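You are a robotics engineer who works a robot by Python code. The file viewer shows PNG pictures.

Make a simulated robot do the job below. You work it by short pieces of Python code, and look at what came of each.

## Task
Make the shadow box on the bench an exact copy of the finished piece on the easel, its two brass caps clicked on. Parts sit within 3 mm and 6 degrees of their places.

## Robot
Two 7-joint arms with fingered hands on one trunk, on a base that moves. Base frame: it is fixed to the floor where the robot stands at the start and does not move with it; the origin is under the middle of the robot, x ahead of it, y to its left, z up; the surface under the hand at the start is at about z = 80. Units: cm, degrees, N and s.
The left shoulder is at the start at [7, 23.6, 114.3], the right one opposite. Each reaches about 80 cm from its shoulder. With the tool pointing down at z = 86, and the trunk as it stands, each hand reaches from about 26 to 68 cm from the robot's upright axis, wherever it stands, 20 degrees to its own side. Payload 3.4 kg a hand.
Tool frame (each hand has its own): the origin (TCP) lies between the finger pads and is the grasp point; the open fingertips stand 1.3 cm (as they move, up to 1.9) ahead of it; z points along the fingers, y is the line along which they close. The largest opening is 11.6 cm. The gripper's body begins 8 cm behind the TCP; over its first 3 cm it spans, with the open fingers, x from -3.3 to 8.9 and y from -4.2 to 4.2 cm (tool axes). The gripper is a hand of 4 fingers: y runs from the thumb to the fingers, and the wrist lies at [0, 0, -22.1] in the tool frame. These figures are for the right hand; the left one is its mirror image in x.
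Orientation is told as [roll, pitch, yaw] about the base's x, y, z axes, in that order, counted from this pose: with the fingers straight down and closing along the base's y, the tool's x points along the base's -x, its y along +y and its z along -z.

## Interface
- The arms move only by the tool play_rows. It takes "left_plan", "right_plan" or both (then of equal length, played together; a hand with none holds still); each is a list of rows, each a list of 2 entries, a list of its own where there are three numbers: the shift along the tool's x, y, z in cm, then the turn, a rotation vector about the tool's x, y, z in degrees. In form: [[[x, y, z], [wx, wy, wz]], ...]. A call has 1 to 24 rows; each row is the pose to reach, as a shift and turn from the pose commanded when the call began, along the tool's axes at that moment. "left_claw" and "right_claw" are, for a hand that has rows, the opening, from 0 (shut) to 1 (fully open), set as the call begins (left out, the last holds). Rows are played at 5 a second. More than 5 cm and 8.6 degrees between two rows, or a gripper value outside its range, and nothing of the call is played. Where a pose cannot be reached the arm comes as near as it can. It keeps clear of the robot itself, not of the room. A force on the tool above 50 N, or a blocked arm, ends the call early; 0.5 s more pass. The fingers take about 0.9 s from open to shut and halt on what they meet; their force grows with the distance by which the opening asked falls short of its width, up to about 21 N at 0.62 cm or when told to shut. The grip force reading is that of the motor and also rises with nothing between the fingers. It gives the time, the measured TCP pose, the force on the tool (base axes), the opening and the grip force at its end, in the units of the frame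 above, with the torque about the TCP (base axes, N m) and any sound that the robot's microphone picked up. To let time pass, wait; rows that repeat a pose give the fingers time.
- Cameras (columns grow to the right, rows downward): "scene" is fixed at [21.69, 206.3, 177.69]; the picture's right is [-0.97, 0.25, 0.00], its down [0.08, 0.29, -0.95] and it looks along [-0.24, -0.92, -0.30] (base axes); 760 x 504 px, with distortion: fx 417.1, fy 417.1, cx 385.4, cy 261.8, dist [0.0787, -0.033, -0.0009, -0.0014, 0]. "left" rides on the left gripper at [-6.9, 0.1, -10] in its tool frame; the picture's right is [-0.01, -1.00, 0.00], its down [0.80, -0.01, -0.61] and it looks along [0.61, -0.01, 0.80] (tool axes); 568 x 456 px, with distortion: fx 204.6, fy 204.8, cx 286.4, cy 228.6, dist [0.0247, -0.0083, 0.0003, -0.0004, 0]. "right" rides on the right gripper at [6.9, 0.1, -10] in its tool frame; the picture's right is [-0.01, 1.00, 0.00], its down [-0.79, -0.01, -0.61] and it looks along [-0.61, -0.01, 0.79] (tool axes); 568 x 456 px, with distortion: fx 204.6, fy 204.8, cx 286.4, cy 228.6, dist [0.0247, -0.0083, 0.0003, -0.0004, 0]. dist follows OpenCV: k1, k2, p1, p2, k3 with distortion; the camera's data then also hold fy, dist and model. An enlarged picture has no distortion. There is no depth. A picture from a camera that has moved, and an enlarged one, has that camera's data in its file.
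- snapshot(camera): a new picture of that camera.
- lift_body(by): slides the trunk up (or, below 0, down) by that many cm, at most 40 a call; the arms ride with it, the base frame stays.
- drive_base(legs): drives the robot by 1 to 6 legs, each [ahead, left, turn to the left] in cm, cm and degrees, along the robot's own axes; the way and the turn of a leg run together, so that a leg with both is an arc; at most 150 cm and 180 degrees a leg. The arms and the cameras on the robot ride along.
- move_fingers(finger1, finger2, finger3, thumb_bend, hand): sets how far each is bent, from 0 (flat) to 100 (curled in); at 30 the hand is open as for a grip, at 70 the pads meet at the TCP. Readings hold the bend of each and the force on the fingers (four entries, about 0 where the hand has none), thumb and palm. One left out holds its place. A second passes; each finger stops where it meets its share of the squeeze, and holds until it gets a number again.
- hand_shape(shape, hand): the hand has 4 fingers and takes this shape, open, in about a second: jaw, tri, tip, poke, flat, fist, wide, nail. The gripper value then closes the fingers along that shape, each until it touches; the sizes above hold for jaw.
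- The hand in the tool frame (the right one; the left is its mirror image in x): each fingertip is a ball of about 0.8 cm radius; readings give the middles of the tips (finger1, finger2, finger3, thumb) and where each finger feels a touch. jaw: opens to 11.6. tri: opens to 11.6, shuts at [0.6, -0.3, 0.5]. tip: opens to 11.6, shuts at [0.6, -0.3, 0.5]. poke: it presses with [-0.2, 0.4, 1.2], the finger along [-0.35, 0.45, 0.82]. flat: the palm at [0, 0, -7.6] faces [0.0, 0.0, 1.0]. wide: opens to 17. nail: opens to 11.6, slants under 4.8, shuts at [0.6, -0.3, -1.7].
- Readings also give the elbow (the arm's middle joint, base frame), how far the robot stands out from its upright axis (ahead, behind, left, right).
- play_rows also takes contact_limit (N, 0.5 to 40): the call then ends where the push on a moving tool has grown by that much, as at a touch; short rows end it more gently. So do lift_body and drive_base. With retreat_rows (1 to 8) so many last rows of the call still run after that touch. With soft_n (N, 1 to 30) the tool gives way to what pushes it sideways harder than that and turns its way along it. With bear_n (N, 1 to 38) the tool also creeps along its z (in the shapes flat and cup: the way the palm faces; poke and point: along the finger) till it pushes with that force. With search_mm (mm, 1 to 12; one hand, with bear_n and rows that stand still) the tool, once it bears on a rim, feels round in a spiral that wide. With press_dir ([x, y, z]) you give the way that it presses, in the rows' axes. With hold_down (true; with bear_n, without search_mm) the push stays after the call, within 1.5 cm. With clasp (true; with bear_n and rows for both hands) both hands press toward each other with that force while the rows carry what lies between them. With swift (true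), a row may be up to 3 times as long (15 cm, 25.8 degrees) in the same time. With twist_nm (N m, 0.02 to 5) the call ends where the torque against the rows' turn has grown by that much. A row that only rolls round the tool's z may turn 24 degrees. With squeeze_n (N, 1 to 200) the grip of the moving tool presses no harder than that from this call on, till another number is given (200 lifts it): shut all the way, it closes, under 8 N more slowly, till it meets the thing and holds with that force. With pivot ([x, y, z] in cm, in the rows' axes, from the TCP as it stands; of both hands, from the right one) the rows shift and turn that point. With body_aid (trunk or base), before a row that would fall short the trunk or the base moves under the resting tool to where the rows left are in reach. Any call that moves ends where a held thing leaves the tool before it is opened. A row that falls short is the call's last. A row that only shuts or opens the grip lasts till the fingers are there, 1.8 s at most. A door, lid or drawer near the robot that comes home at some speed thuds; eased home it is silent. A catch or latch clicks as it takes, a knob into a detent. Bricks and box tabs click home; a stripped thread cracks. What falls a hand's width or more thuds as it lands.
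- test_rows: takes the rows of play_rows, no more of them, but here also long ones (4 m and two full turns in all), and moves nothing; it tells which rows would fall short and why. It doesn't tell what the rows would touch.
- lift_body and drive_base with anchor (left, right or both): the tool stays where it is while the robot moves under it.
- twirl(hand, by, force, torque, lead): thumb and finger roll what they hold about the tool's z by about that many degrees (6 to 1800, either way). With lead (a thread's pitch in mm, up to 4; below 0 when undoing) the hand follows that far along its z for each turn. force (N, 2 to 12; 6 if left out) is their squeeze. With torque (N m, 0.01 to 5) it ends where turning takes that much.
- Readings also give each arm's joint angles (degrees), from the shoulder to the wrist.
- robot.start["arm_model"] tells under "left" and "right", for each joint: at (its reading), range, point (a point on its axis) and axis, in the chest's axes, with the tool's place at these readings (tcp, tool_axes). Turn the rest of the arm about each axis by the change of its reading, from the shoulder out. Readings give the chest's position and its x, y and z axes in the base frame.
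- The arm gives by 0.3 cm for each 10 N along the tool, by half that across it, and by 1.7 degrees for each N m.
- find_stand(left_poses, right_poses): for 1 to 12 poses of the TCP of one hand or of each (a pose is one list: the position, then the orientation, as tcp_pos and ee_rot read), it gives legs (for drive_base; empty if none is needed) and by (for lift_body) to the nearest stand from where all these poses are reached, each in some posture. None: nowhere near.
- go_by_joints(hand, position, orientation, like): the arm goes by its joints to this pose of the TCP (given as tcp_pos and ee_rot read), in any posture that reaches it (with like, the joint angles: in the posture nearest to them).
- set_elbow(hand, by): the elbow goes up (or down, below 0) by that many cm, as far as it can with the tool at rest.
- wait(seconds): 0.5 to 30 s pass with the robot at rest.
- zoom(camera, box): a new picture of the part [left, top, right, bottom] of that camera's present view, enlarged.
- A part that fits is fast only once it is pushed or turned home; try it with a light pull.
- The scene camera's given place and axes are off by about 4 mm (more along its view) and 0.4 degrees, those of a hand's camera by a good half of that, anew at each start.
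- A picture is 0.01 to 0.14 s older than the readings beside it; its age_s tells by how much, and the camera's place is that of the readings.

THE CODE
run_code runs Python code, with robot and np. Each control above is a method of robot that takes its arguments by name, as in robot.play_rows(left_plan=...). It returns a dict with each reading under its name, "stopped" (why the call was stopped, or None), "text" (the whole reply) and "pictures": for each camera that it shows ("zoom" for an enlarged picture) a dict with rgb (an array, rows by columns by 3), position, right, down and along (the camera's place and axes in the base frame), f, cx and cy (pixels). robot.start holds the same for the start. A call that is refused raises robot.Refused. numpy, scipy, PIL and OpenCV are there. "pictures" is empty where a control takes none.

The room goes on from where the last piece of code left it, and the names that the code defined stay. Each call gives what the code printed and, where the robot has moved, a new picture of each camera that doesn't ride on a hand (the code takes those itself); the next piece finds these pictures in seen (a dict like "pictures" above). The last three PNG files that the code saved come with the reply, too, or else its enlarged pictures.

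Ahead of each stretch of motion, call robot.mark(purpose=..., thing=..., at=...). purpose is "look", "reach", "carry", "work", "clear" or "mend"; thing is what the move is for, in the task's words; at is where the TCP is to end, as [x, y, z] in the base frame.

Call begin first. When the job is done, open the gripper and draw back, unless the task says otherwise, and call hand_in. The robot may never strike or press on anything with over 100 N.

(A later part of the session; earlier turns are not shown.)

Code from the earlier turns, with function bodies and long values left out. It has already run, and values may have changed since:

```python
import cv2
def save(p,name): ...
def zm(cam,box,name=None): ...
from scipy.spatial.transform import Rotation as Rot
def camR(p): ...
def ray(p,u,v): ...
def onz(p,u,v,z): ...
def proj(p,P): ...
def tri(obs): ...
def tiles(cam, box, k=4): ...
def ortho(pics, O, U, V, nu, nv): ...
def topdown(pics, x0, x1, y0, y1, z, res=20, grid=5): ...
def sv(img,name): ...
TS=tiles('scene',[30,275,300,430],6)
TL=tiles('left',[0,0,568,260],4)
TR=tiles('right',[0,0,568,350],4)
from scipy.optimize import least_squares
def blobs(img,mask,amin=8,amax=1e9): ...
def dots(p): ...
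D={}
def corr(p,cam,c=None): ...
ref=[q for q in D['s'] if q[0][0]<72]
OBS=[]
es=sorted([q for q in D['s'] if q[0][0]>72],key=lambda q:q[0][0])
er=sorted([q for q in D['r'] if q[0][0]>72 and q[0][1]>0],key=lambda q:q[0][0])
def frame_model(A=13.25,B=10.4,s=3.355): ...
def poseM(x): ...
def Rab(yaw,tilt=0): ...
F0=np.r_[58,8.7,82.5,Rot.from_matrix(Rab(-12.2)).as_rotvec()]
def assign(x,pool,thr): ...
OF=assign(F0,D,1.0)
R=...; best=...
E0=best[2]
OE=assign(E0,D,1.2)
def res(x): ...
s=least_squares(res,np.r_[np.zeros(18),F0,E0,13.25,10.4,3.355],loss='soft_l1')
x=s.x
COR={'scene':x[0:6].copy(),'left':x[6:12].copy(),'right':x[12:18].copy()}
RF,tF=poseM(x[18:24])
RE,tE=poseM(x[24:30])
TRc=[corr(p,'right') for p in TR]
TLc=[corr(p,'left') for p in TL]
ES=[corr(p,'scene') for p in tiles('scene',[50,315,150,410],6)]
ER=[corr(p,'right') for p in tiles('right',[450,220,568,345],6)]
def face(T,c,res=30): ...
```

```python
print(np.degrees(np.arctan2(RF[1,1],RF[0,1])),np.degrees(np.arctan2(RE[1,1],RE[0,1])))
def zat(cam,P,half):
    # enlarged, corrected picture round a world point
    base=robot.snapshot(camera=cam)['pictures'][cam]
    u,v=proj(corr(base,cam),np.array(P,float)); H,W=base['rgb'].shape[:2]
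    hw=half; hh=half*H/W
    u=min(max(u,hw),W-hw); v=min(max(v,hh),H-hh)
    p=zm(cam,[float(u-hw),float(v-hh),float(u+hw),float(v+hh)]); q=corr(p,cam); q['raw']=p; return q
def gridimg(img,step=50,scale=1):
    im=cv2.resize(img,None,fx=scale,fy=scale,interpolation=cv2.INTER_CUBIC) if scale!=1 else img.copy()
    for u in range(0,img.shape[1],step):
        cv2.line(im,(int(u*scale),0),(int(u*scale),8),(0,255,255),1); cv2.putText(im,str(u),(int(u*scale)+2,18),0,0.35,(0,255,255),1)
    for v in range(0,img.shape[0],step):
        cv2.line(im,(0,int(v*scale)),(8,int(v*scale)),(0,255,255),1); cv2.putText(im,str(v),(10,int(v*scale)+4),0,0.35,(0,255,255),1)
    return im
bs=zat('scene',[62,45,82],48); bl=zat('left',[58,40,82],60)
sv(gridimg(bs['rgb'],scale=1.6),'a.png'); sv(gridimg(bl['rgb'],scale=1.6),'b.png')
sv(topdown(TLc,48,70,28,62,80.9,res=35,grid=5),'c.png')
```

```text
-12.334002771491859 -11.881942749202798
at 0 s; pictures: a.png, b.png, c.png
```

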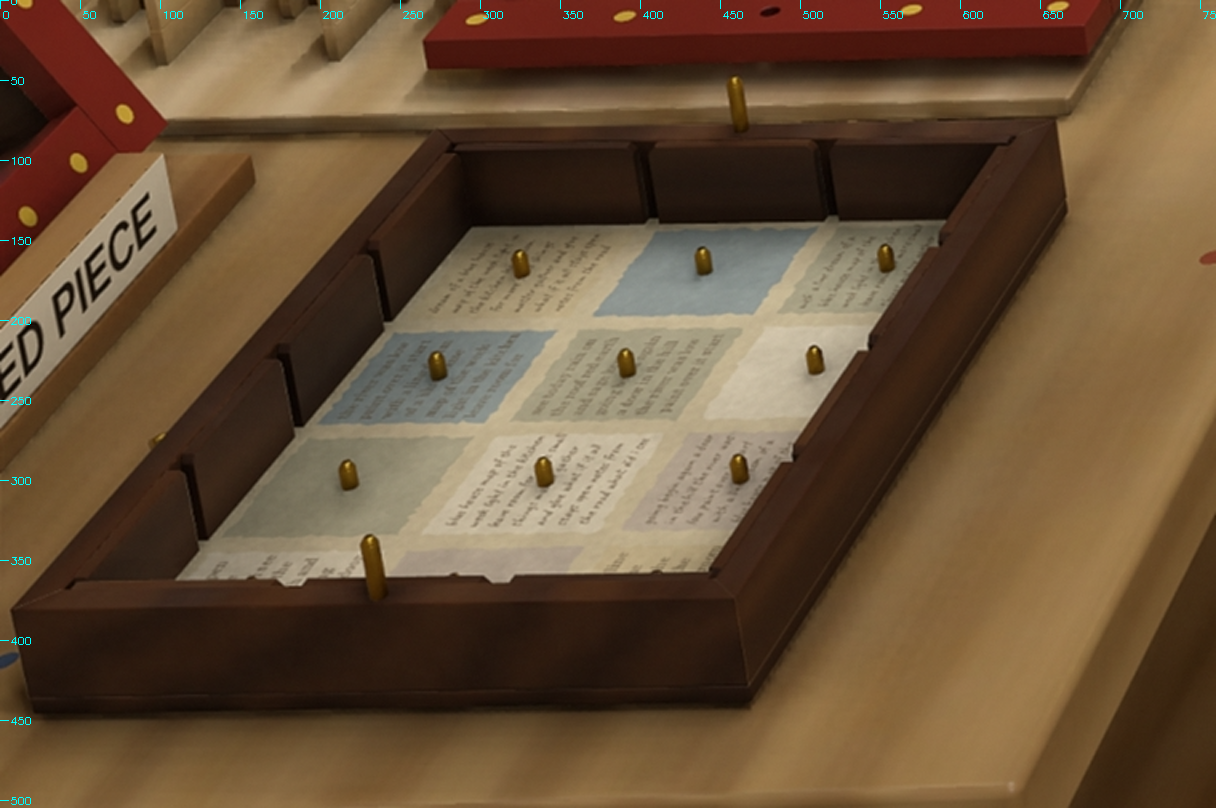

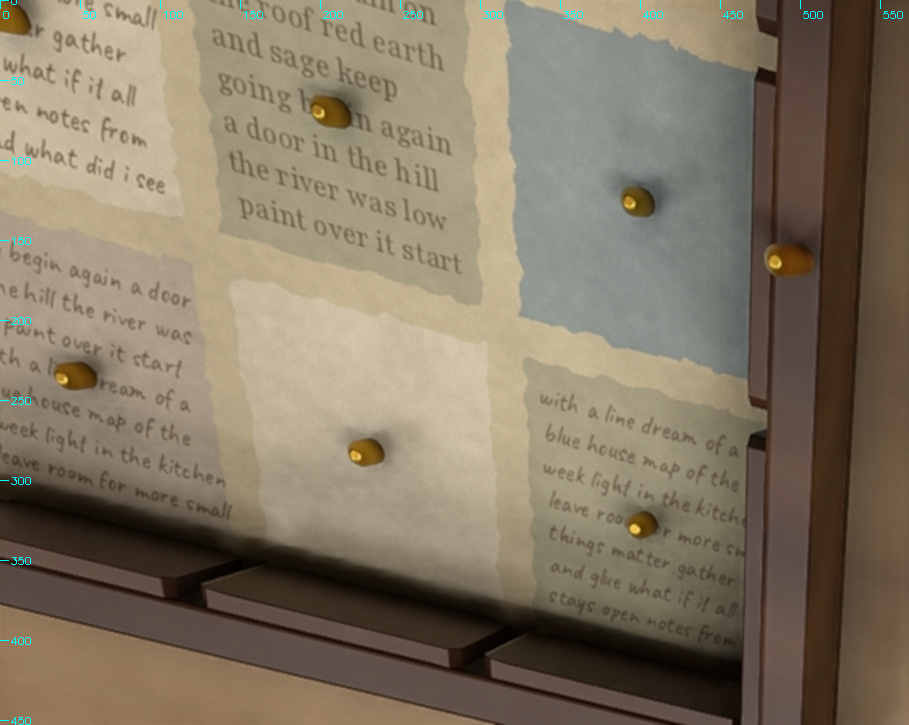

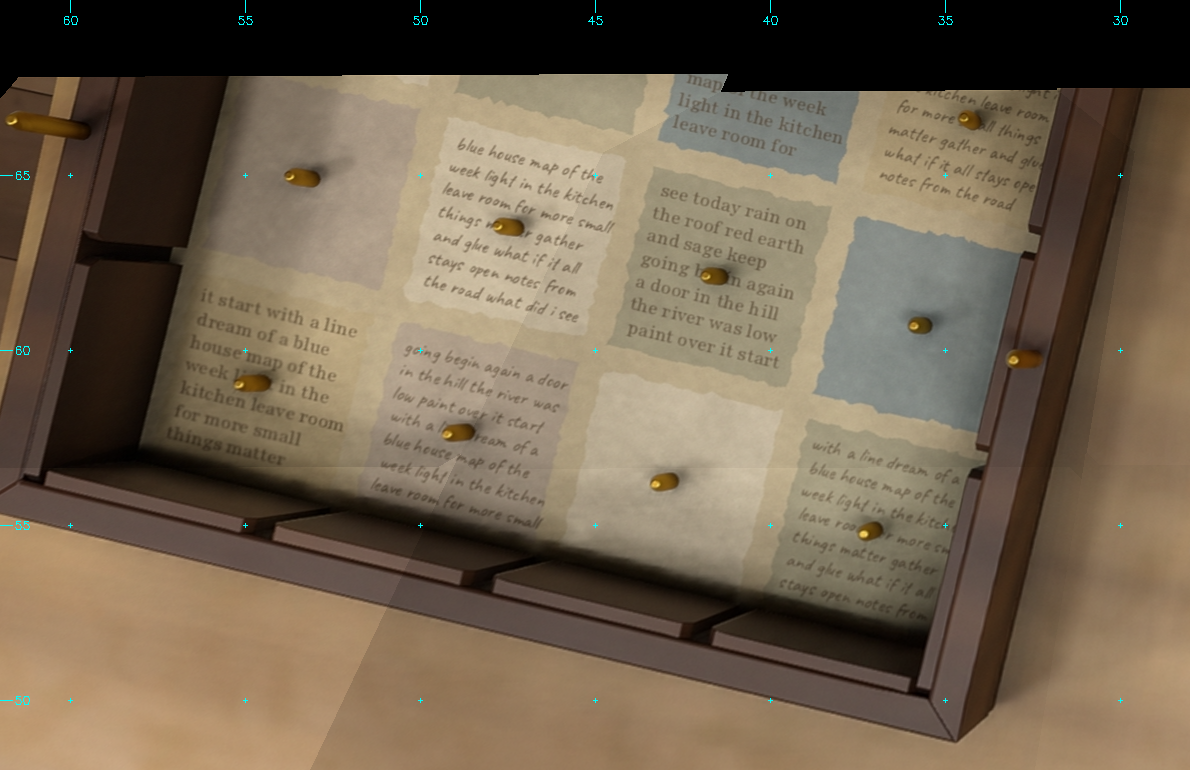

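```python
def S(p,u,v,k=1.6): return (p,(u+.5)/k-.5,(v+.5)/k-.5)
for nm,a,b in [('c3m',(702,247),(627,202)),('c3n',(884,244),(634,528)),('c2m',(625,349),(315,110)),('c2n',(814,345),(354,453)),('c1n',(738,454),(59,377)),('postR',(735,76),(772,261))]:
    print(nm,tri([S(bs,*a),S(bl,*b)]))
def zon(o,P):
    # height where ray passes the vertical through P
    O,d=ray(*o); t=((np.array(P[:2])-O[:2])@d[:2])/(d[:2]@d[:2]); return O+t*d
P=tri([S(bs,702,247),S(bl,627,202)])[0]; print('pin base',zon(S(bs,704,272),P))
P=tri([S(bs,735,76),S(bl,772,261)])[0]; print('post base',zon(S(bs,741,128),P))
zt=zon(S(bs,741,128),P)[2]
for nm,a in [('fr',(440,130)),('nr',(1056,120)),('nl',(735,596)),('fl',(11,608)),('postL',(376,595))]: print(nm,onz(*S(bs,*a),zt))
print(zon(S(bs,750,705),onz(*S(bs,735,596),zt)))
t1=zat('scene',[56,-22,82],24); t2=zat('scene',[48,-33,82],30)
sv(gridimg(t1['rgb'],scale=1.6),'a.png'); sv(gridimg(t2['rgb'],scale=1.6),'b.png')
sv(topdown(TRc,36,68,-50,-12,81.6,res=30,grid=5),'c.png')
```

```text
c3m (array([60.64404408, 35.63272949, 81.79219883]), [0.047, 0.047])
c3n (array([54.83102321, 37.00368996, 81.79185979]), [0.049, 0.049])
c2m (array([62.03985449, 41.4679837 , 81.7732233 ]), [0.06, 0.06])
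c2n (array([56.22185852, 42.82573942, 81.78648415]), [0.083, 0.083])
c1n (array([57.59964613, 48.68399325, 81.77747395]), [0.076, 0.076])
postR (array([59.71156317, 31.75527875, 85.88028425]), [0.072, 0.072])
pin base [60.65683113 35.63567219 80.85742329]
post base [59.70486216 31.75380747 83.91290995]
fr [69.50673892 29.27469281 83.91290995]
nr [49.47655319 33.94331543 83.91290995]
nl [55.64612296 59.84361859 83.91290995]
fl [75.85647171 55.05778303 83.91290995]
postL [65.75921332 57.10141859 83.91290995]
[55.71462388 59.85967858 80.20827427]
at 0 s; pictures: a.png, b.png, c.png
```

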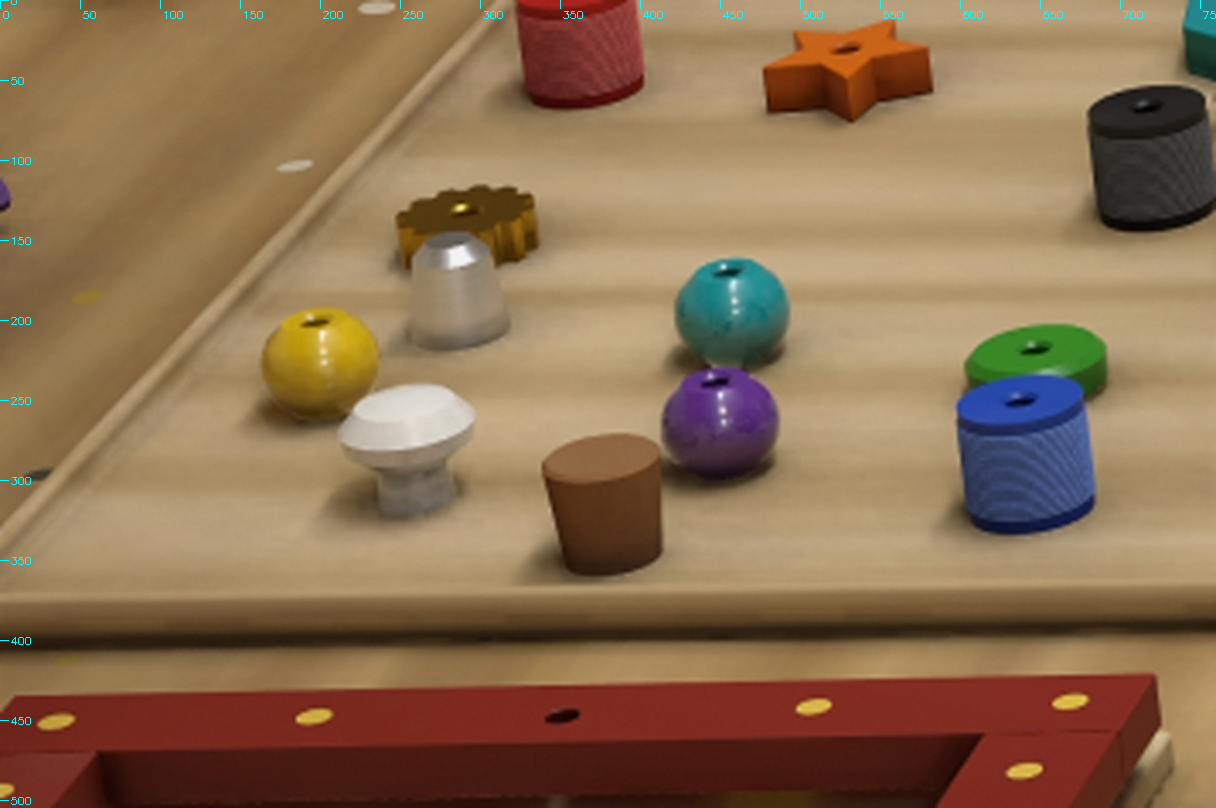

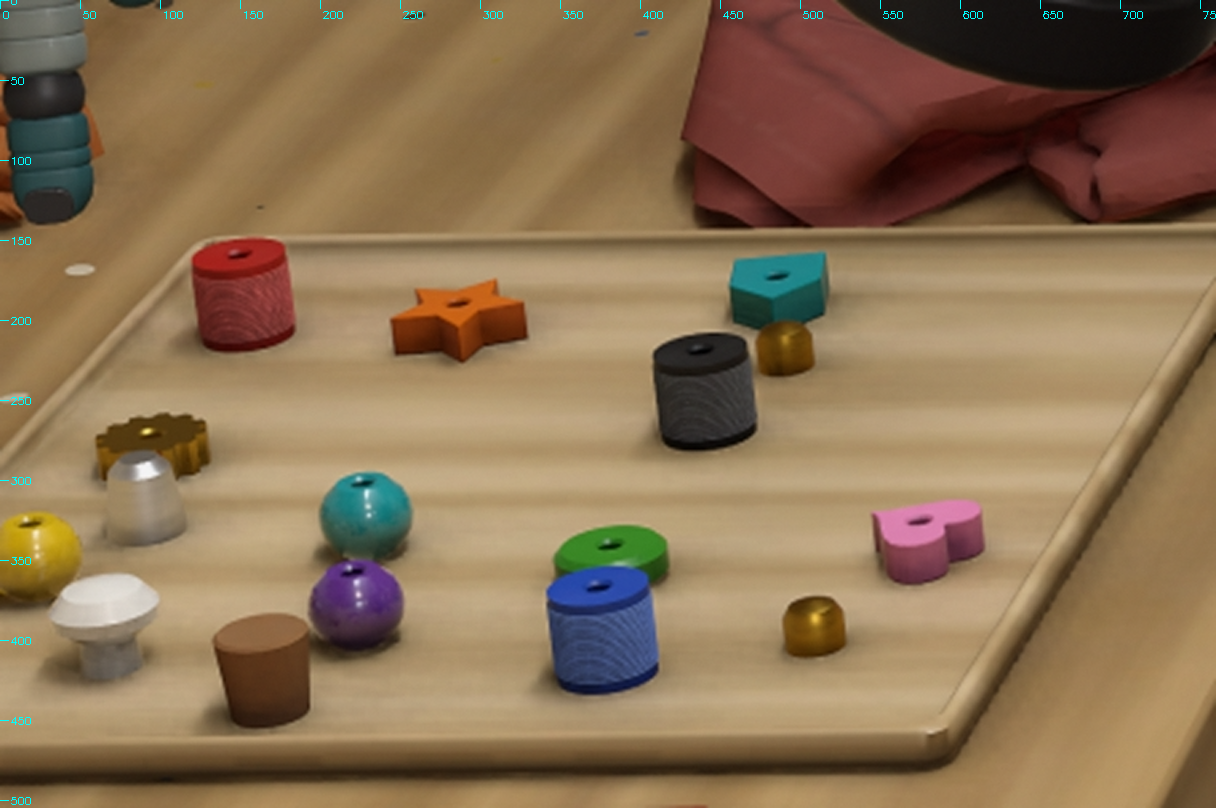

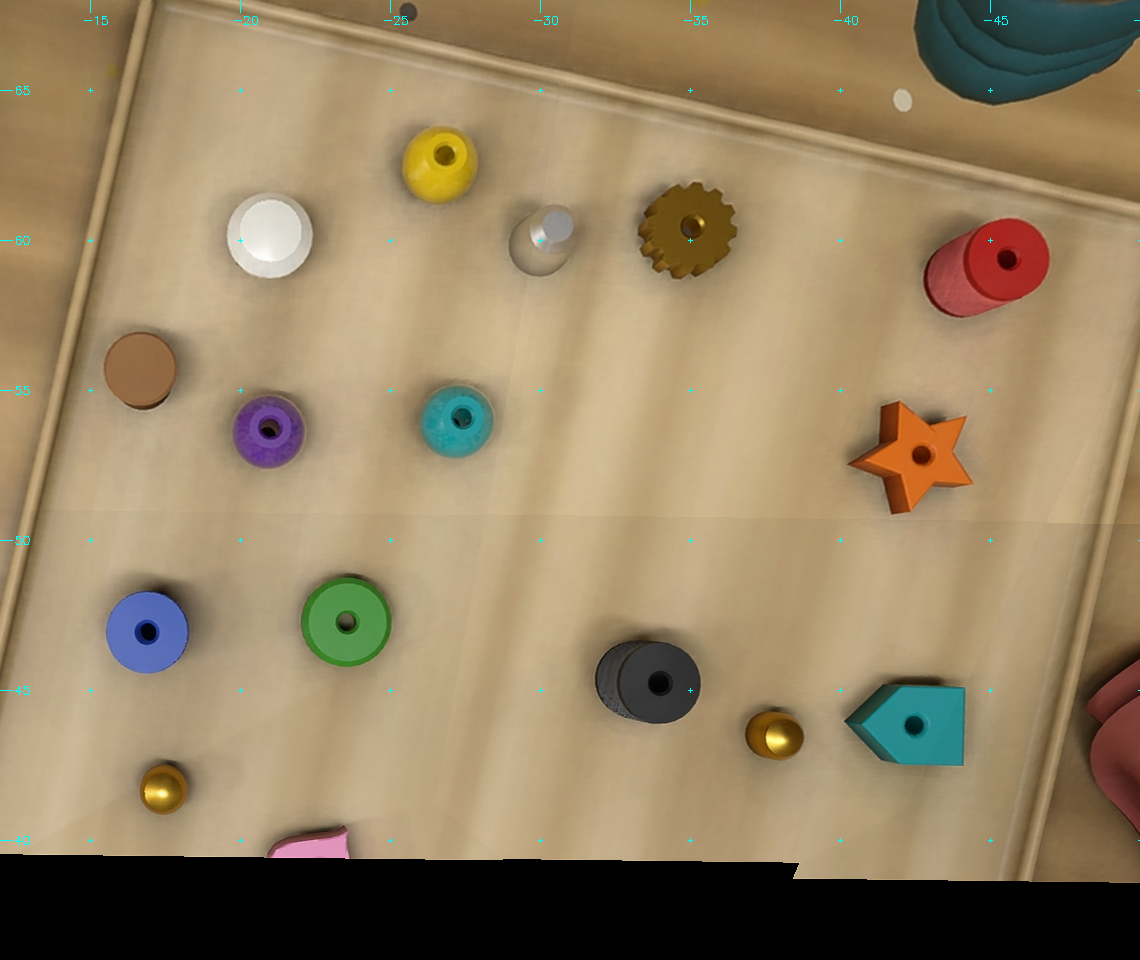

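```python
R0=corr(R if isinstance(R,dict) else robot.snapshot(camera='right')['pictures']['right'],'right')
def RO(c,r):
    P=np.array([68-r/30,-12-c/30,81.6]); u,v=proj(R0,P); return (R0,u,v)
IT={}
for nm,a,pp,b in [('yellow',(444,154),t1,(315,321)),('white',(270,230),t1,(408,403)),('thimble',(558,226),t1,(454,241)),('gear',(692,226),t1,(464,209)),('cork',(140,368),t1,(602,458)),('purple',(269,428),t1,(714,381)),('tealbead',(461,418),t1,(727,271)),('star',(921,455),t1,(846,48)),('blue',(147,632),t1,(1020,400)),('green',(347,622),t1,(1035,348)),('black',(660,683),t1,(1146,105)),('red',(1007,259),t2,(239,254)),('house',(914,725),t2,(777,276)),('cap1',(163,790),t2,(814,601)),('cap2',(785,738),t2,(784,325))]:
    X,e=tri([RO(*a),S(pp,*b)]); IT[nm]=X; print(nm,np.round(X,2),e)
IT['heart']=onz(*S(t2,919,521),IT['house'][2]); print(IT['heart'])
# tray floor: front bottom edge of the blue spool / star point
print('star bottom',zon(S(t1,852,120),onz(*S(t1,849,78),IT['star'][2])))
s1=zat('scene',[77,5,82],40); s2=zat('right',[77,0,82],48)
sv(gridimg(s1['rgb'],scale=1.6),'a.png'); sv(gridimg(s2['rgb'],scale=1.6),'b.png')
sh=corr(zm('scene',[0,110,300,310]),'scene'); sv(gridimg(sh['rgb'],scale=1.6),'c.png')
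```

```text
yellow [ 62.46 -26.58  82.71] [0.014, 0.014]
white [ 59.88 -20.92  82.91] [0.061, 0.061]
thimble [ 60.03 -30.25  82.82] [0.061, 0.061]
gear [ 60.45 -35.05  81.64] [0.001, 0.001]
cork [ 55.45 -16.72  82.94] [0.026, 0.026]
purple [ 53.58 -20.9   82.7 ] [0.007, 0.007]
tealbead [ 53.9  -27.14  82.7 ] [0.003, 0.003]
star [ 52.8  -42.59  81.8 ] [0.009, 0.009]
blue [ 46.94 -16.96  83.19] [0.016, 0.016]
green [ 47.25 -23.57  81.6 ] [0.015, 0.015]
black [ 45.32 -33.41  83.24] [0.004, 0.004]
red [ 58.91 -44.56  83.2 ] [0.009, 0.009]
house [ 43.83 -42.38  81.76] [0.014, 0.014]
cap1 [ 41.63 -17.45  81.89] [0.078, 0.078]
cap2 [ 43.41 -38.04  81.89] [0.021, 0.021]
[ 39.03821518 -22.61452454  81.76484205]
star bottom [ 52.60510794 -40.60494967  80.7375882 ]
at 0 s; pictures: a.png, b.png, c.png
```

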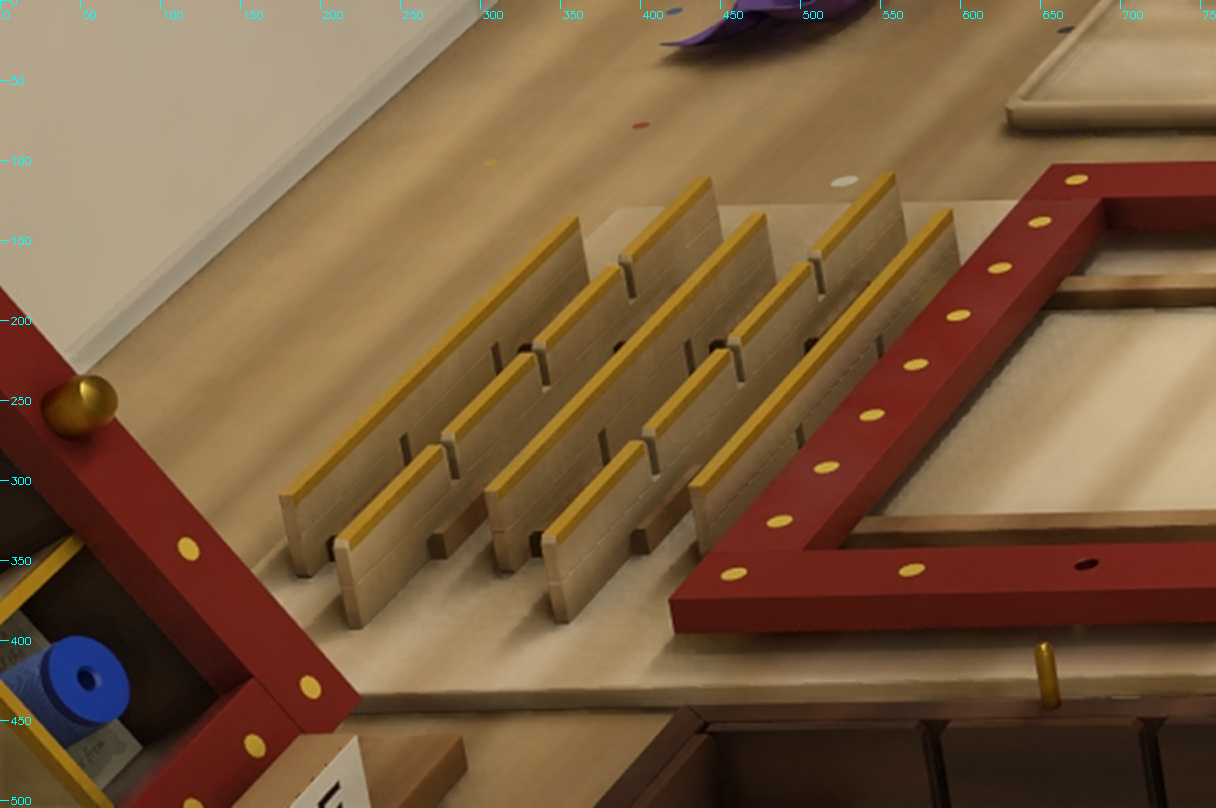

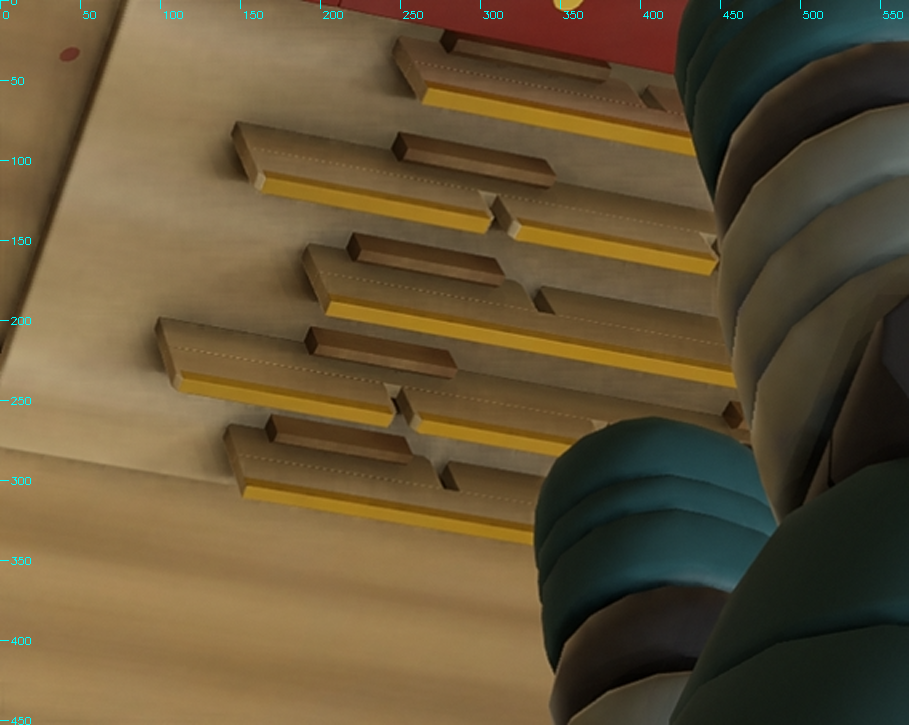

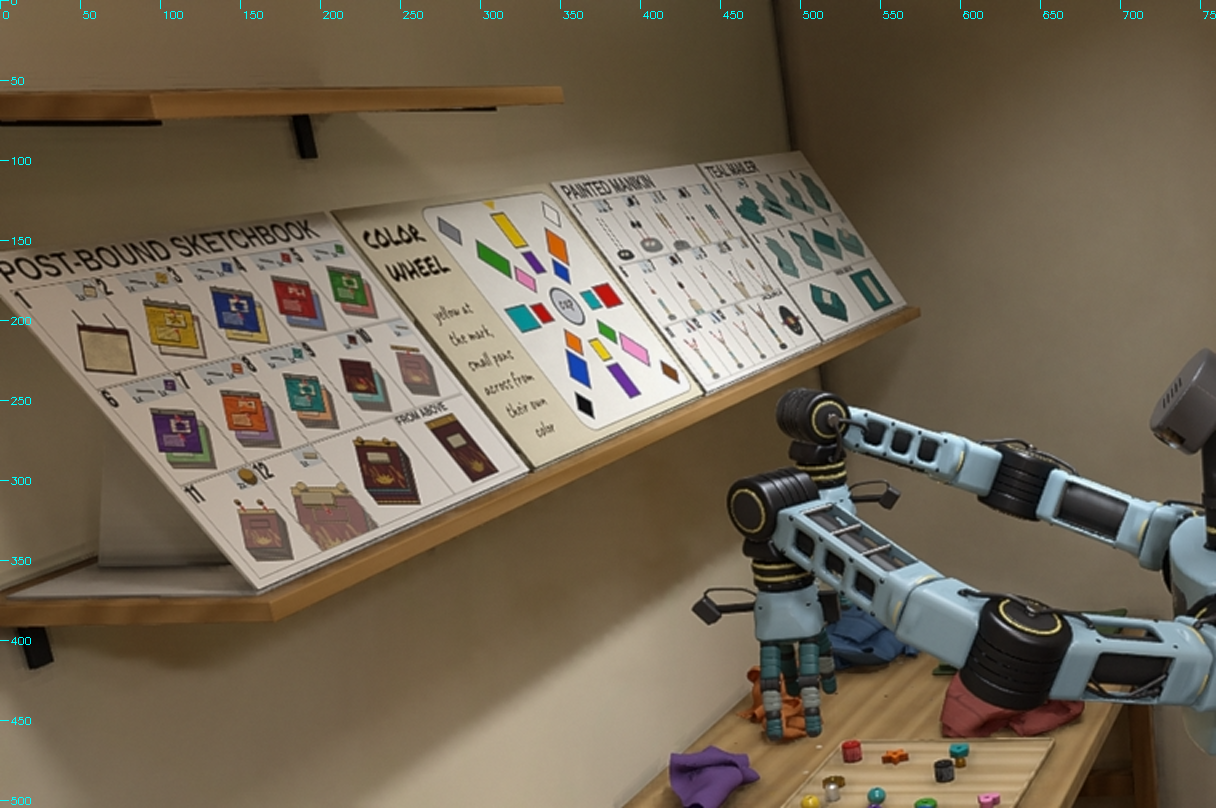

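```python
ST={}
ends=[((945,211),(424,96),(697,487)),((887,174),(262,180),(551,538)),((758,214),(329,309),(493,491)),((704,178),(178,380),(344,541)),((571,218),(245,492),(287,495))]
for i,(a,b,c) in enumerate(ends):
    X,e=tri([S(s1,*a),S(s2,*b)]); Y=onz(*S(s1,*c),X[2]); ST[i]=(X,Y); d=Y-X
    print(i,np.round(X,2),e,np.round(Y,2),'len',np.round(np.linalg.norm(d),2),'mid',np.round((X+Y)/2,2),'ang',np.round(np.degrees(np.arctan2(-d[0],d[1])),2))
print('strip bottom',zon(S(s1,560,621),ST[1][1]))
# shelf: near end edge runs from wall to front
n=np.array([np.cos(np.radians(-11.7)),np.sin(np.radians(-11.7)),0]); w=np.array([-n[1],n[0],0])
for z in (125,130,135,140,145):
    A=onz(*S(sh,272,621),z);B=onz(*S(sh,920,318),z);C=onz(*S(sh,0,627),z)
    print(z,'front u',round(A@n,1),round(B@n,1),'v',round(A@w,1),round(B@w,1),'left',round(C@n,1),round(C@w,1))
b0=zat('scene',[10,0,20],70); sv(gridimg(b0['rgb'],scale=1.4),'a.png')
h0=zat('scene',[54,22,122],30); sv(gridimg(h0['rgb'],scale=1.4),'b.png')
print(robot.find_stand(right_poses=[[62.6,44.5,83,0,0,-13],[56,-17,82,0,0,-13]]))
print(robot.find_stand(left_poses=[[62.6,44.5,83,0,0,-13],[56,-17,82,0,0,-13]]))
```

```text
0 [68.21 -3.06 83.67] [0.037, 0.037] [72.1  15.07 83.67] len 18.54 mid [70.16  6.   83.67] ang -12.11
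1 [70.49 -6.51 83.64] [0.039, 0.039] [75.64 17.26 83.64] len 24.32 mid [73.07  5.38 83.64] ang -12.22
2 [74.08 -4.32 83.71] [0.035, 0.035] [77.95 13.85 83.71] len 18.57 mid [76.01  4.77 83.71] ang -12.03
3 [76.34 -7.83 83.62] [0.02, 0.02] [81.54 15.83 83.62] len 24.22 mid [78.94  4.   83.62] ang -12.38
4 [79.94 -5.61 83.7 ] [0.034, 0.034] [83.86 12.5  83.7 ] len 18.53 mid [81.9   3.45 83.7 ] ang -12.23
strip bottom [75.79063983 17.30806199 80.92037668]
125 front u 96.7 94.4 v 37.1 -180.8 left 122.5 37.6
130 front u 85.5 83.5 v 53.2 -144.1 left 108.9 53.6
135 front u 74.4 72.6 v 69.2 -107.4 left 95.3 69.6
140 front u 63.2 61.6 v 85.3 -70.7 left 81.7 85.6
145 front u 52.1 50.7 v 101.3 -34.0 left 68.1 101.6
{'stopped': None, 'text': 'legs: [[15.0, 37.5, 0.0], [0.0, 0.0, 15.0]]\nby: 0.0', 'legs': [[15.0, 37.5, 0.0], [0.0, 0.0, 15.0]], 'by': 0.0, 'pictures': {}}
{'stopped': None, 'text': 'legs: [[7.5, 0.0, 0.0], [0.0, 0.0, -30.0]]\nby: -10.0', 'legs': [[7.5, 0.0, 0.0], [0.0, 0.0, -30.0]], 'by': -10.0, 'pictures': {}}
at 0 s; pictures: scene, a.png, b.png
```

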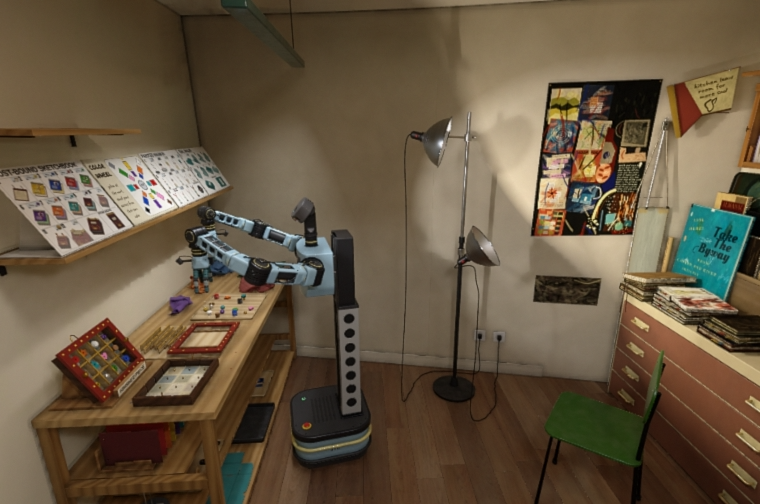

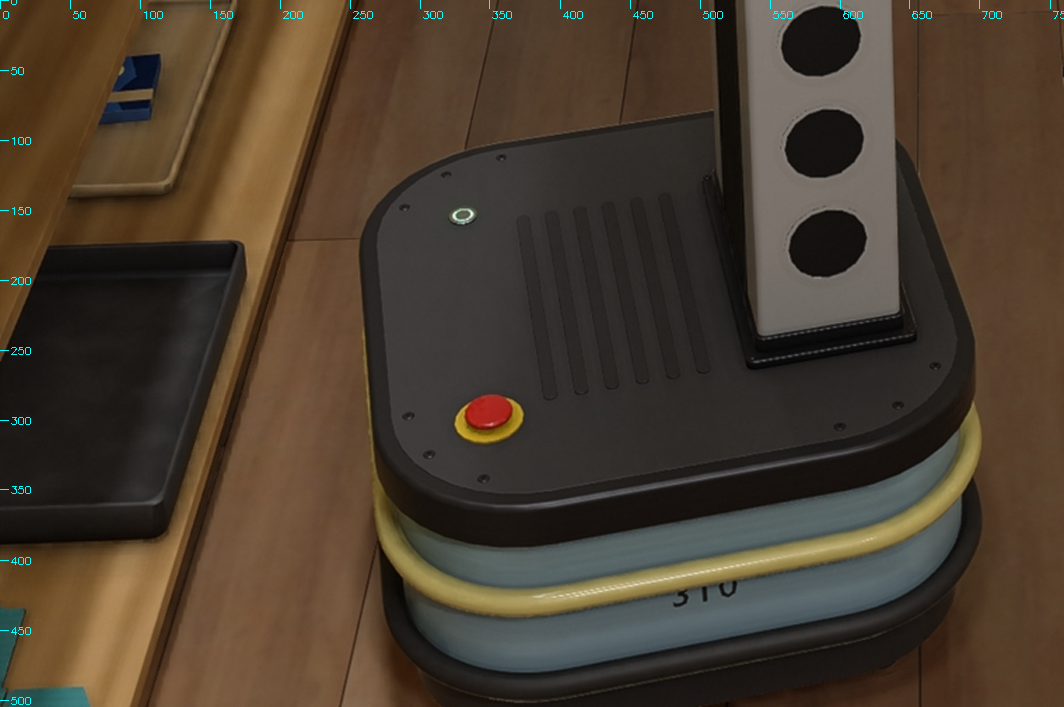

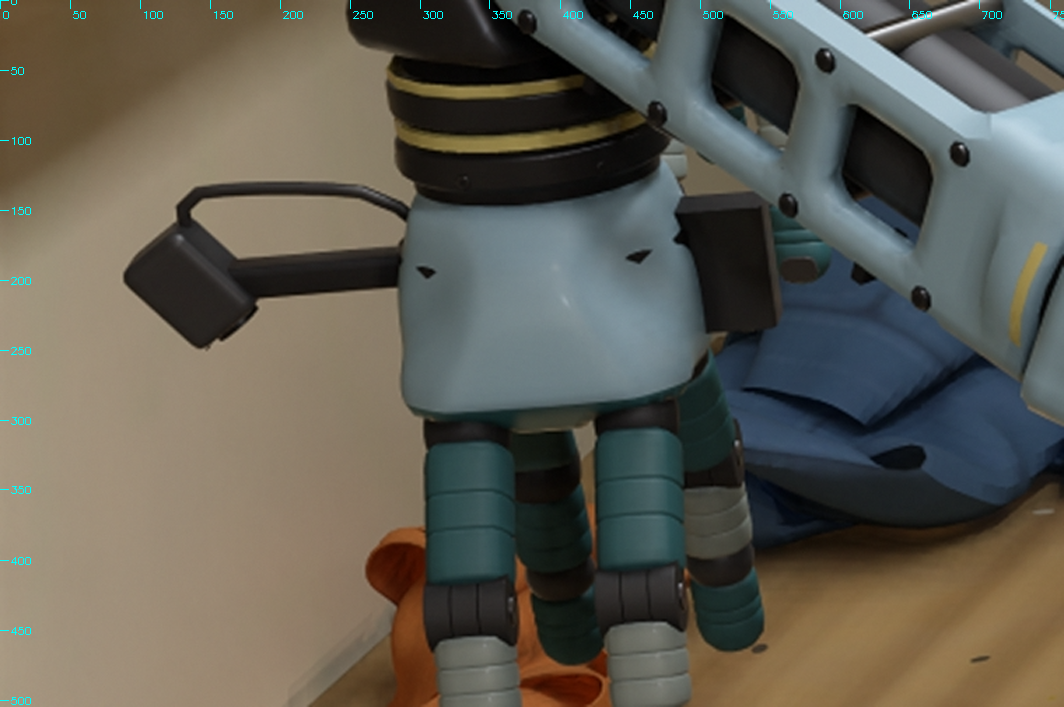

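```python
AM=robot.start['arm_model']
def fk(side,q):
    m=AM[side]; Rr=np.eye(3); t=np.zeros(3); pts=[]; axs=[]
    for i in range(7):
        a=np.array(m['axis'][i]); a=a/np.linalg.norm(a); p=np.array(m['point'][i])
        pts.append(Rr@p+t); axs.append(Rr@a)
        Ri=Rot.from_rotvec(a*np.radians(q[i]-m['at'][i])).as_matrix()
        t=Rr@(p-Ri@p)+t; Rr=Rr@Ri
    T=np.array(m['tool_axes']).T
    return Rr@np.array(m['tcp'])+t,Rr@T,np.array(pts),np.array(axs)
R_DOWN=np.diag([-1.,1,-1])
def Rt(yaw,roll=0,pitch=0): return Rot.from_euler('xyz',[roll,pitch,yaw],degrees=True).as_matrix()@R_DOWN
def ik(side,P,Rm,q0,it=60):
    rg=np.array(AM[side]['range']); q=np.array(q0,float); mid=rg.mean(1); hw=(rg[:,1]-rg[:,0])/2
    for k in range(it):
        p,Rr,pts,axs=fk(side,q); e=np.r_[P-p,20*Rot.from_matrix(Rm@Rr.T).as_rotvec()]
        J=np.vstack([np.cross(axs,p-pts).T,20*axs.T]); Ji=J.T@np.linalg.inv(J@J.T+0.5*np.eye(6))
        z=-((q-mid)/hw)**3*0.1; z[6]=0
        dq=np.degrees(Ji@e+(np.eye(7)-Ji@J)@z*(k<it-8)); dq*=min(1,15/np.abs(dq).max())
        q=q+dq; q[:6]=np.clip(q[:6],rg[:6,0],rg[:6,1])
    p,Rr,pts,axs=fk(side,q); return q,np.linalg.norm(P-p),pts
def chest(bx,by,hd,z):
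    return np.array([bx,by,z]),Rot.from_euler('z',hd,degrees=True).as_matrix()
BY=-13.35; Bc=np.array([62.73,44.41,0.]); 
def cell(c,r): # c 0..3 left to right, r 0..2 top(far) to bottom
    y=np.radians(BY); return Bc+np.array([np.sin(y),-np.cos(y),0])*(c-1.5)*6+np.array([np.cos(y),np.sin(y),0])*(1-r)*6
tg={k:np.array([*v[:2],82.]) for k,v in IT.items() if k not in('black','tealbead')}
tg.update({'c00':cell(0,0)+[0,0,83],'c02':cell(0,2)+[0,0,83],'c10':cell(1,0)+[0,0,83],'c32':cell(3,2)+[0,0,83],'postL':np.array([65.8,57.1,86]),'s4':np.array([81.9,3.45,83.5]),'s0':np.array([70.2,6,83.5])})
for k,v in tg.items(): print(k,'u %.1f v %.1f'%(v@n,v@w),end='; ')
print()
for hd,ub,vb in [(-45,2,0),(-60,2,2),(-70,2,6),(-80,3,10)]:
    b=n*ub+w*vb; c,Rc=chest(b[0],b[1],hd,108); print('--',hd,np.round(b,1))
    for k,v in tg.items():
        q,e,pts=ik('left',Rc.T@(v-c),Rc.T@Rt(0),[80,40,-70,60,-80,90,-50])
        if k in('red','star','house','gear','cap1','c00','c02','postL','s4'): print(k,np.round(q).astype(int),round(e,1),'elbow',np.round(Rc@pts[3]+c))
```

```text
yellow u 66.5 v -13.4; white u 62.9 v -8.3; thimble u 64.9 v -17.5; gear u 66.3 v -22.1; cork u 57.7 v -5.1; purple u 56.7 v -9.6; star u 60.3 v -31.0; blue u 49.4 v -7.1; green u 51.0 v -13.5; red u 66.7 v -31.7; house u 51.5 v -32.6; cap1 u 44.3 v -8.6; cap2 u 50.2 v -28.4; heart u 42.8 v -14.2; c00 u 58.7 v 65.0; c02 u 46.7 v 65.4; c10 u 58.5 v 59.0; c32 u 46.2 v 47.4; postL u 52.9 v 69.3; s4 u 79.5 v 20.0; s0 u 67.5 v 20.1; 
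-- -45 [ 2.  -0.4  0. ]
gear [ 86  -2 -88   9 -93  85 -34] 1.4 elbow [ 40. -10. 106.]
star [ 85  -7 -86  17 -96  85 -20] 3.3 elbow [ 38. -12. 106.]
red [ 85 -11 -85   3 -97  83 -31] 7.5 elbow [ 36. -13. 106.]
house [ 86 -15 -91  18 -91  86 -12] 0.0 elbow [ 35. -13. 106.]
cap1 [ 85  51 -92 118 -95  86  23] 0.0 elbow [ 51.  12. 106.]
c00 [   1   91  -39   11  -53   78 -126] 1.9 elbow [ 44.  29. 107.]
c02 [  63  115 -103   42  -54   75 -124] 0.0 elbow [ 36.  36. 111.]
postL [  66   96  -92    8  -64   86 -134] 3.3 elbow [ 43.  31. 108.]
s4 [ 85  47 -81  19 -97  88 -73] 1.1 elbow [ 51.  10. 107.]
-- -60 [2.4 1.6 0. ]
gear [ 86  35 -91  49 -90  86 -16] 0.0 elbow [ 50.  -7. 106.]
star [ 86  15 -91  33 -90  86 -13] 0.0 elbow [ 43. -14. 106.]
red [ 86   4 -85   3 -96  85 -30] 3.3 elbow [ 39. -17. 106.]
house [ 88  20 -95  58 -89  85   8] 0.0 elbow [ 45. -12. 107.]
cap1 [ 72  72 -79 130 -98  89  28] 0.0 elbow [ 53.  11. 105.]
c00 [  80  106 -147   10  -13   77 -133] 5.7 elbow [ 46.  26. 107.]
c02 [  87  129 -105   28  -74   83 -132] 0.0 elbow [ 38.  32. 108.]
postL [  73  122 -107   24  -56   80 -131] 4.6 elbow [ 41.  30. 111.]
s4 [ 75  77 -73  41 -94  89 -66] 0.0 elbow [ 53.  13. 107.]
-- -70 [3.2 5.5 0. ]
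gear [ 85  47 -88  55 -92  86 -11] 0.0 elbow [ 52.  -6. 106.]
star [ 86  28 -91  41 -90  86  -7] 0.0 elbow [ 46. -13. 106.]
red [ 86  15 -85   7 -95  85 -28] 2.3 elbow [ 41. -17. 106.]
house [ 87  31 -93  62 -90  85  11] 0.0 elbow [ 47. -12. 107.]
cap1 [ 64  81 -71 132 -98  88  31] 0.0 elbow [ 55.  10. 106.]
c00 [  87  119 -120    8  -55   84 -132] 3.6 elbow [ 47.  26. 107.]
c02 [  83  143 -112   35  -66   80 -131] 0.0 elbow [ 38.  33. 109.]
postL [  85  124 -111    4  -63   88 -140] 4.3 elbow [ 46.  28. 108.]
s4 [ 48  93 -58  51 -82  84 -62] 0.0 elbow [ 54.  15. 109.]
-- -80 [5.  9.2 0. ]
gear [ 82  60 -84  63 -93  87  -7] 0.0 elbow [ 54.  -5. 106.]
star [ 85  42 -89  50 -91  86  -2] 0.0 elbow [ 49. -12. 106.]
red [ 85  29 -84  17 -95  86 -22] 1.2 elbow [ 44. -16. 106.]
house [ 86  42 -91  67 -91  86  15] 0.0 elbow [ 49. -12. 107.]
cap1 [ 54  90 -63 135 -96  84  35] 0.0 elbow [ 57.   9. 108.]
c00 [  89  131 -119    9  -59   84 -134] 2.6 elbow [ 48.  27. 107.]
c02 [  73  147 -138   40  -34   71 -138] 3.2 elbow [ 42.  31. 112.]
postL [  81  146 -117   25  -57   79 -134] 2.8 elbow [ 43.  31. 110.]
s4 [ 38 110 -73  61 -59  71 -62] 0.0 elbow [ 55.  15. 114.]
at 0 s; pictures: none, as the robot has not moved
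```

```python
print('base top', [np.round(onz(*S(b0,*a,1.4),z),1) for z in (30,) for a in [(360,255),(385,185),(470,140),(378,445),(420,490),(520,505),(900,435),(975,345)]])
print('bumper', [np.round(onz(*S(b0,*a,1.4),z),1) for z in (22,) for a in [(380,530),(420,585),(520,615),(900,545),(980,440)]])
for z in (10,15,20,25):
    A=onz(*S(b0,350,0,1.4),z); B=onz(*S(b0,135,705,1.4),z); print(z,np.round([A@n,A@w,B@n,B@w],1))
l0=zat('left',[30,20,30],110); sv(gridimg(l0['rgb'],scale=1.4),'a.png')
g0=zat('scene',[45,20,30],110); sv(gridimg(g0['rgb'],scale=1.4),'b.png')
```

```text
base top [array([21.8, -1.7, 30. ]), array([19.5, -9.9, 30. ]), array([ 12.8, -14.1,  30. ]), array([21.6, 19.6, 30. ]), array([19.1, 24.8, 30. ]), array([12.9, 27.9, 30. ]), array([-12.7,  27.7,  30. ]), array([-19.7,  19.9,  30. ])]
bumper [array([21.9, 18.3, 22. ]), array([19.6, 24.3, 22. ]), array([13.4, 28.8, 22. ]), array([-12.3,  28.9,  22. ]), array([-19.9,  20. ,  22. ])]
10 [ 34.6 -64.   35.   24.4]
15 [ 33.  -55.9  33.3  29.9]
20 [ 31.3 -47.9  31.6  35.3]
25 [ 29.7 -39.8  30.   40.7]
at 0 s; pictures: a.png, b.png
```

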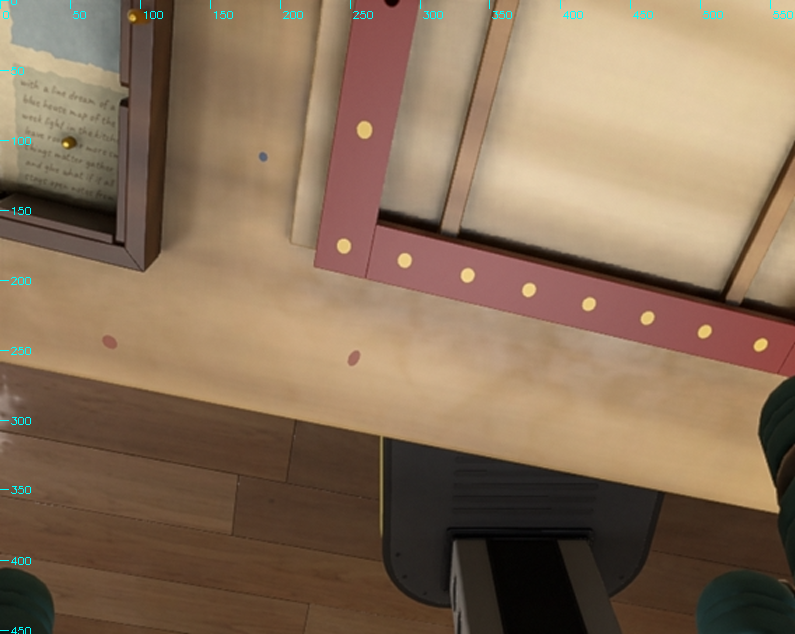

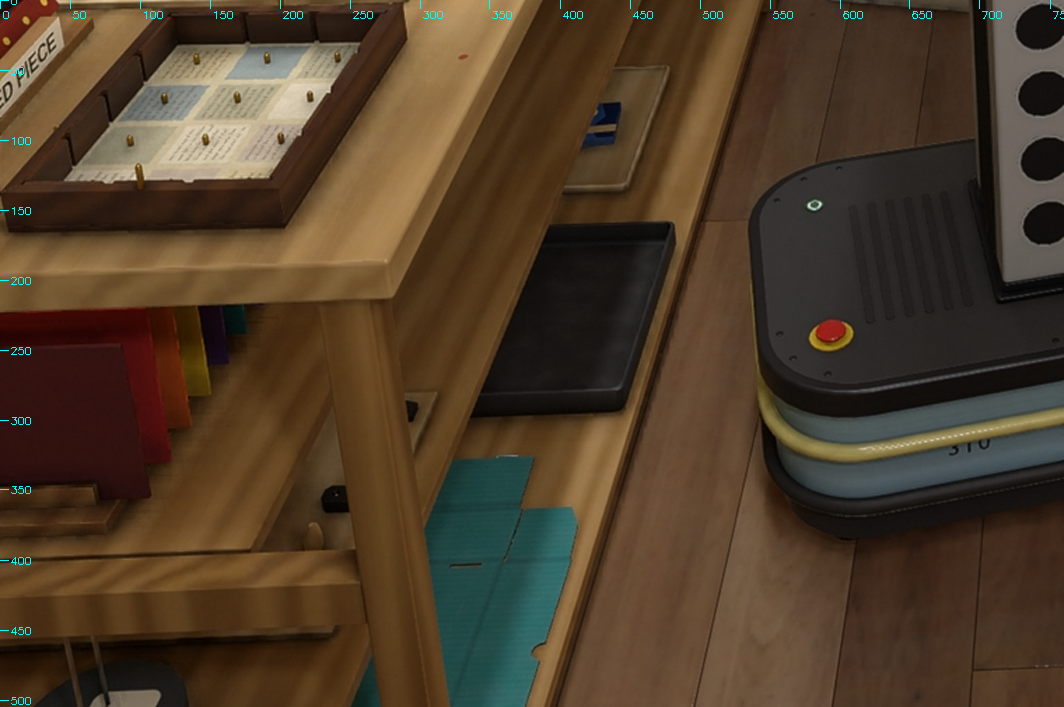

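```python
CUR=dict(robot.start); LOG=[]
def upd(r):
    for k,v in r.items():
        if k not in('pictures',): CUR[k]=v
    LOG.append({k:v for k,v in r.items() if k!='pictures'}); return r
def pose(side='left'):
    return np.array(CUR[side+'_tcp_pos'],float),Rot.from_euler('xyz',CUR[side+'_ee_rot'],degrees=True).as_matrix()@R_DOWN
def st(side='left',r=None):
    c=CUR
    print('t',c['t'],'stop:',c['stopped'],'| tcp',c[side+'_tcp_pos'],c[side+'_ee_rot'],'F',c[side+'_wrist_force'],'w',c[side+'_width'],'grip',c[side+'_finger_force'],'ff',c[side+'_finger forces'],'q',np.round(c[side+'_joint angles']).astype(int).tolist())
    for ln in c['text'].split('\n'):
        k=ln.split(':')[0]
        if k not in c: print('   >>',ln)
def drive_to(x,y,hd,**kw):
    x0,y0,h0=CUR['robot x, y, heading']; t=np.radians(hd-h0)
    d=Rot.from_euler('z',-h0,degrees=True).as_matrix()[:2,:2]@np.array([x-x0,y-y0])
    if abs(t)>1e-4:
        V=np.array([[np.sin(t),-(1-np.cos(t))],[1-np.cos(t),np.sin(t)]])/t; d=np.linalg.solve(V,d)
    return upd(robot.drive_base(legs=[[float(d[0]),float(d[1]),float(hd-h0)]],**kw))
robot.mark(purpose='reach',thing='purple bead',at=[53.6,-20.9,81.8])
r=drive_to(3.8,1.0,-50); st(); print(CUR['robot x, y, heading'],CUR['chest position'])
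r=upd(robot.hand_shape(shape='tip',hand='left')); print(r['text'])
L1=robot.snapshot(camera='left')['pictures']['left']; save(L1,'l.png')
h0=zat('scene',np.array(CUR['left_tcp_pos'])+[0,0,4],30); sv(gridimg(h0['rgb'],scale=1.2),'b.png')
```

```text
t 2.8 stop: None | tcp [54.75, -25.32, 113.04] [0.0, 0.2, -49.8] F [0.3, 0.0, -0.1] w 11.59 grip 0.1 ff [0.0, 0.1, 0.0, 0.1, 0.0, 0.0] q [107, 35, -78, 71, -83, 115, -51]
[3.69, 0.94, -49.6] [3.94, 0.82, 114.32]
t: 3.7
left_tcp_pos: [54.77, -25.34, 113.02]
left_ee_rot: [0.0, 0.2, -49.8]
left_wrist_force: [-0.5, -0.3, 0.3]
left_torque: [-0.04, -0.01, -0.05]
left_width: 11.59
left_finger_force: 0.1
left_shape: tip
left_bend: [30.0, 30.0, 30.0, 30.0]
left_finger forces: [0.0, 0.1, 0.0, 0.0, 0.1, 0.0]
left_fingertips: [[-1.88, 6.55, 0.53], [1.93, 6.57, 0.47], [1.87, -6.66, 0.55], [-1.85, -6.67, 0.5]]
left_joint angles: [107.2, 34.9, -77.7, 70.8, -83.2, 115.3, -51.0]
left_elbow: [51.08, 2.05, 121.88]
right_tcp_pos: [24.41, -52.54, 114.47]
right_ee_rot: [0.0, 0.1, -49.9]
right_wrist_force: [1.1, 1.4, -0.2]
right_torque: [-0.01, 0.02, -0.01]
right_width: 11.59
right_finger_force: 0.1
right_shape: jaw
right_bend: [30.0, 30.0, 30.0, 30.0]
right_finger forces: [0.0, 0.0, 0.1, 0.0, 0.1, 0.0]
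right_fingertips: [[1.9, 6.65, 0.55], [-1.91, 6.58, 0.52], [-1.89, -6.59, 0.53], [1.91, -6.64, 0.55]]
right_joint angles: [109.5, 27.2, -79.0, 62.9, -82.9, 115.3, 129.0]
right_elbow: [-2.01, -44.37, 123.26]
trunk travel left (down, up): [-65.0, 29.0]
robot x, y, heading: [3.69, 0.94, -49.5]
stands out: [62.8, 26.3, 44.0, 40.6]
chest position: [3.95, 0.79, 114.32]
chest axes: [[0.6451, -0.7641, -0.0034], [0.7641, 0.6451, -0.0001], [0.0023, -0.0025, 1.0]]
at 4 s; pictures: scene, l.png, b.png
```

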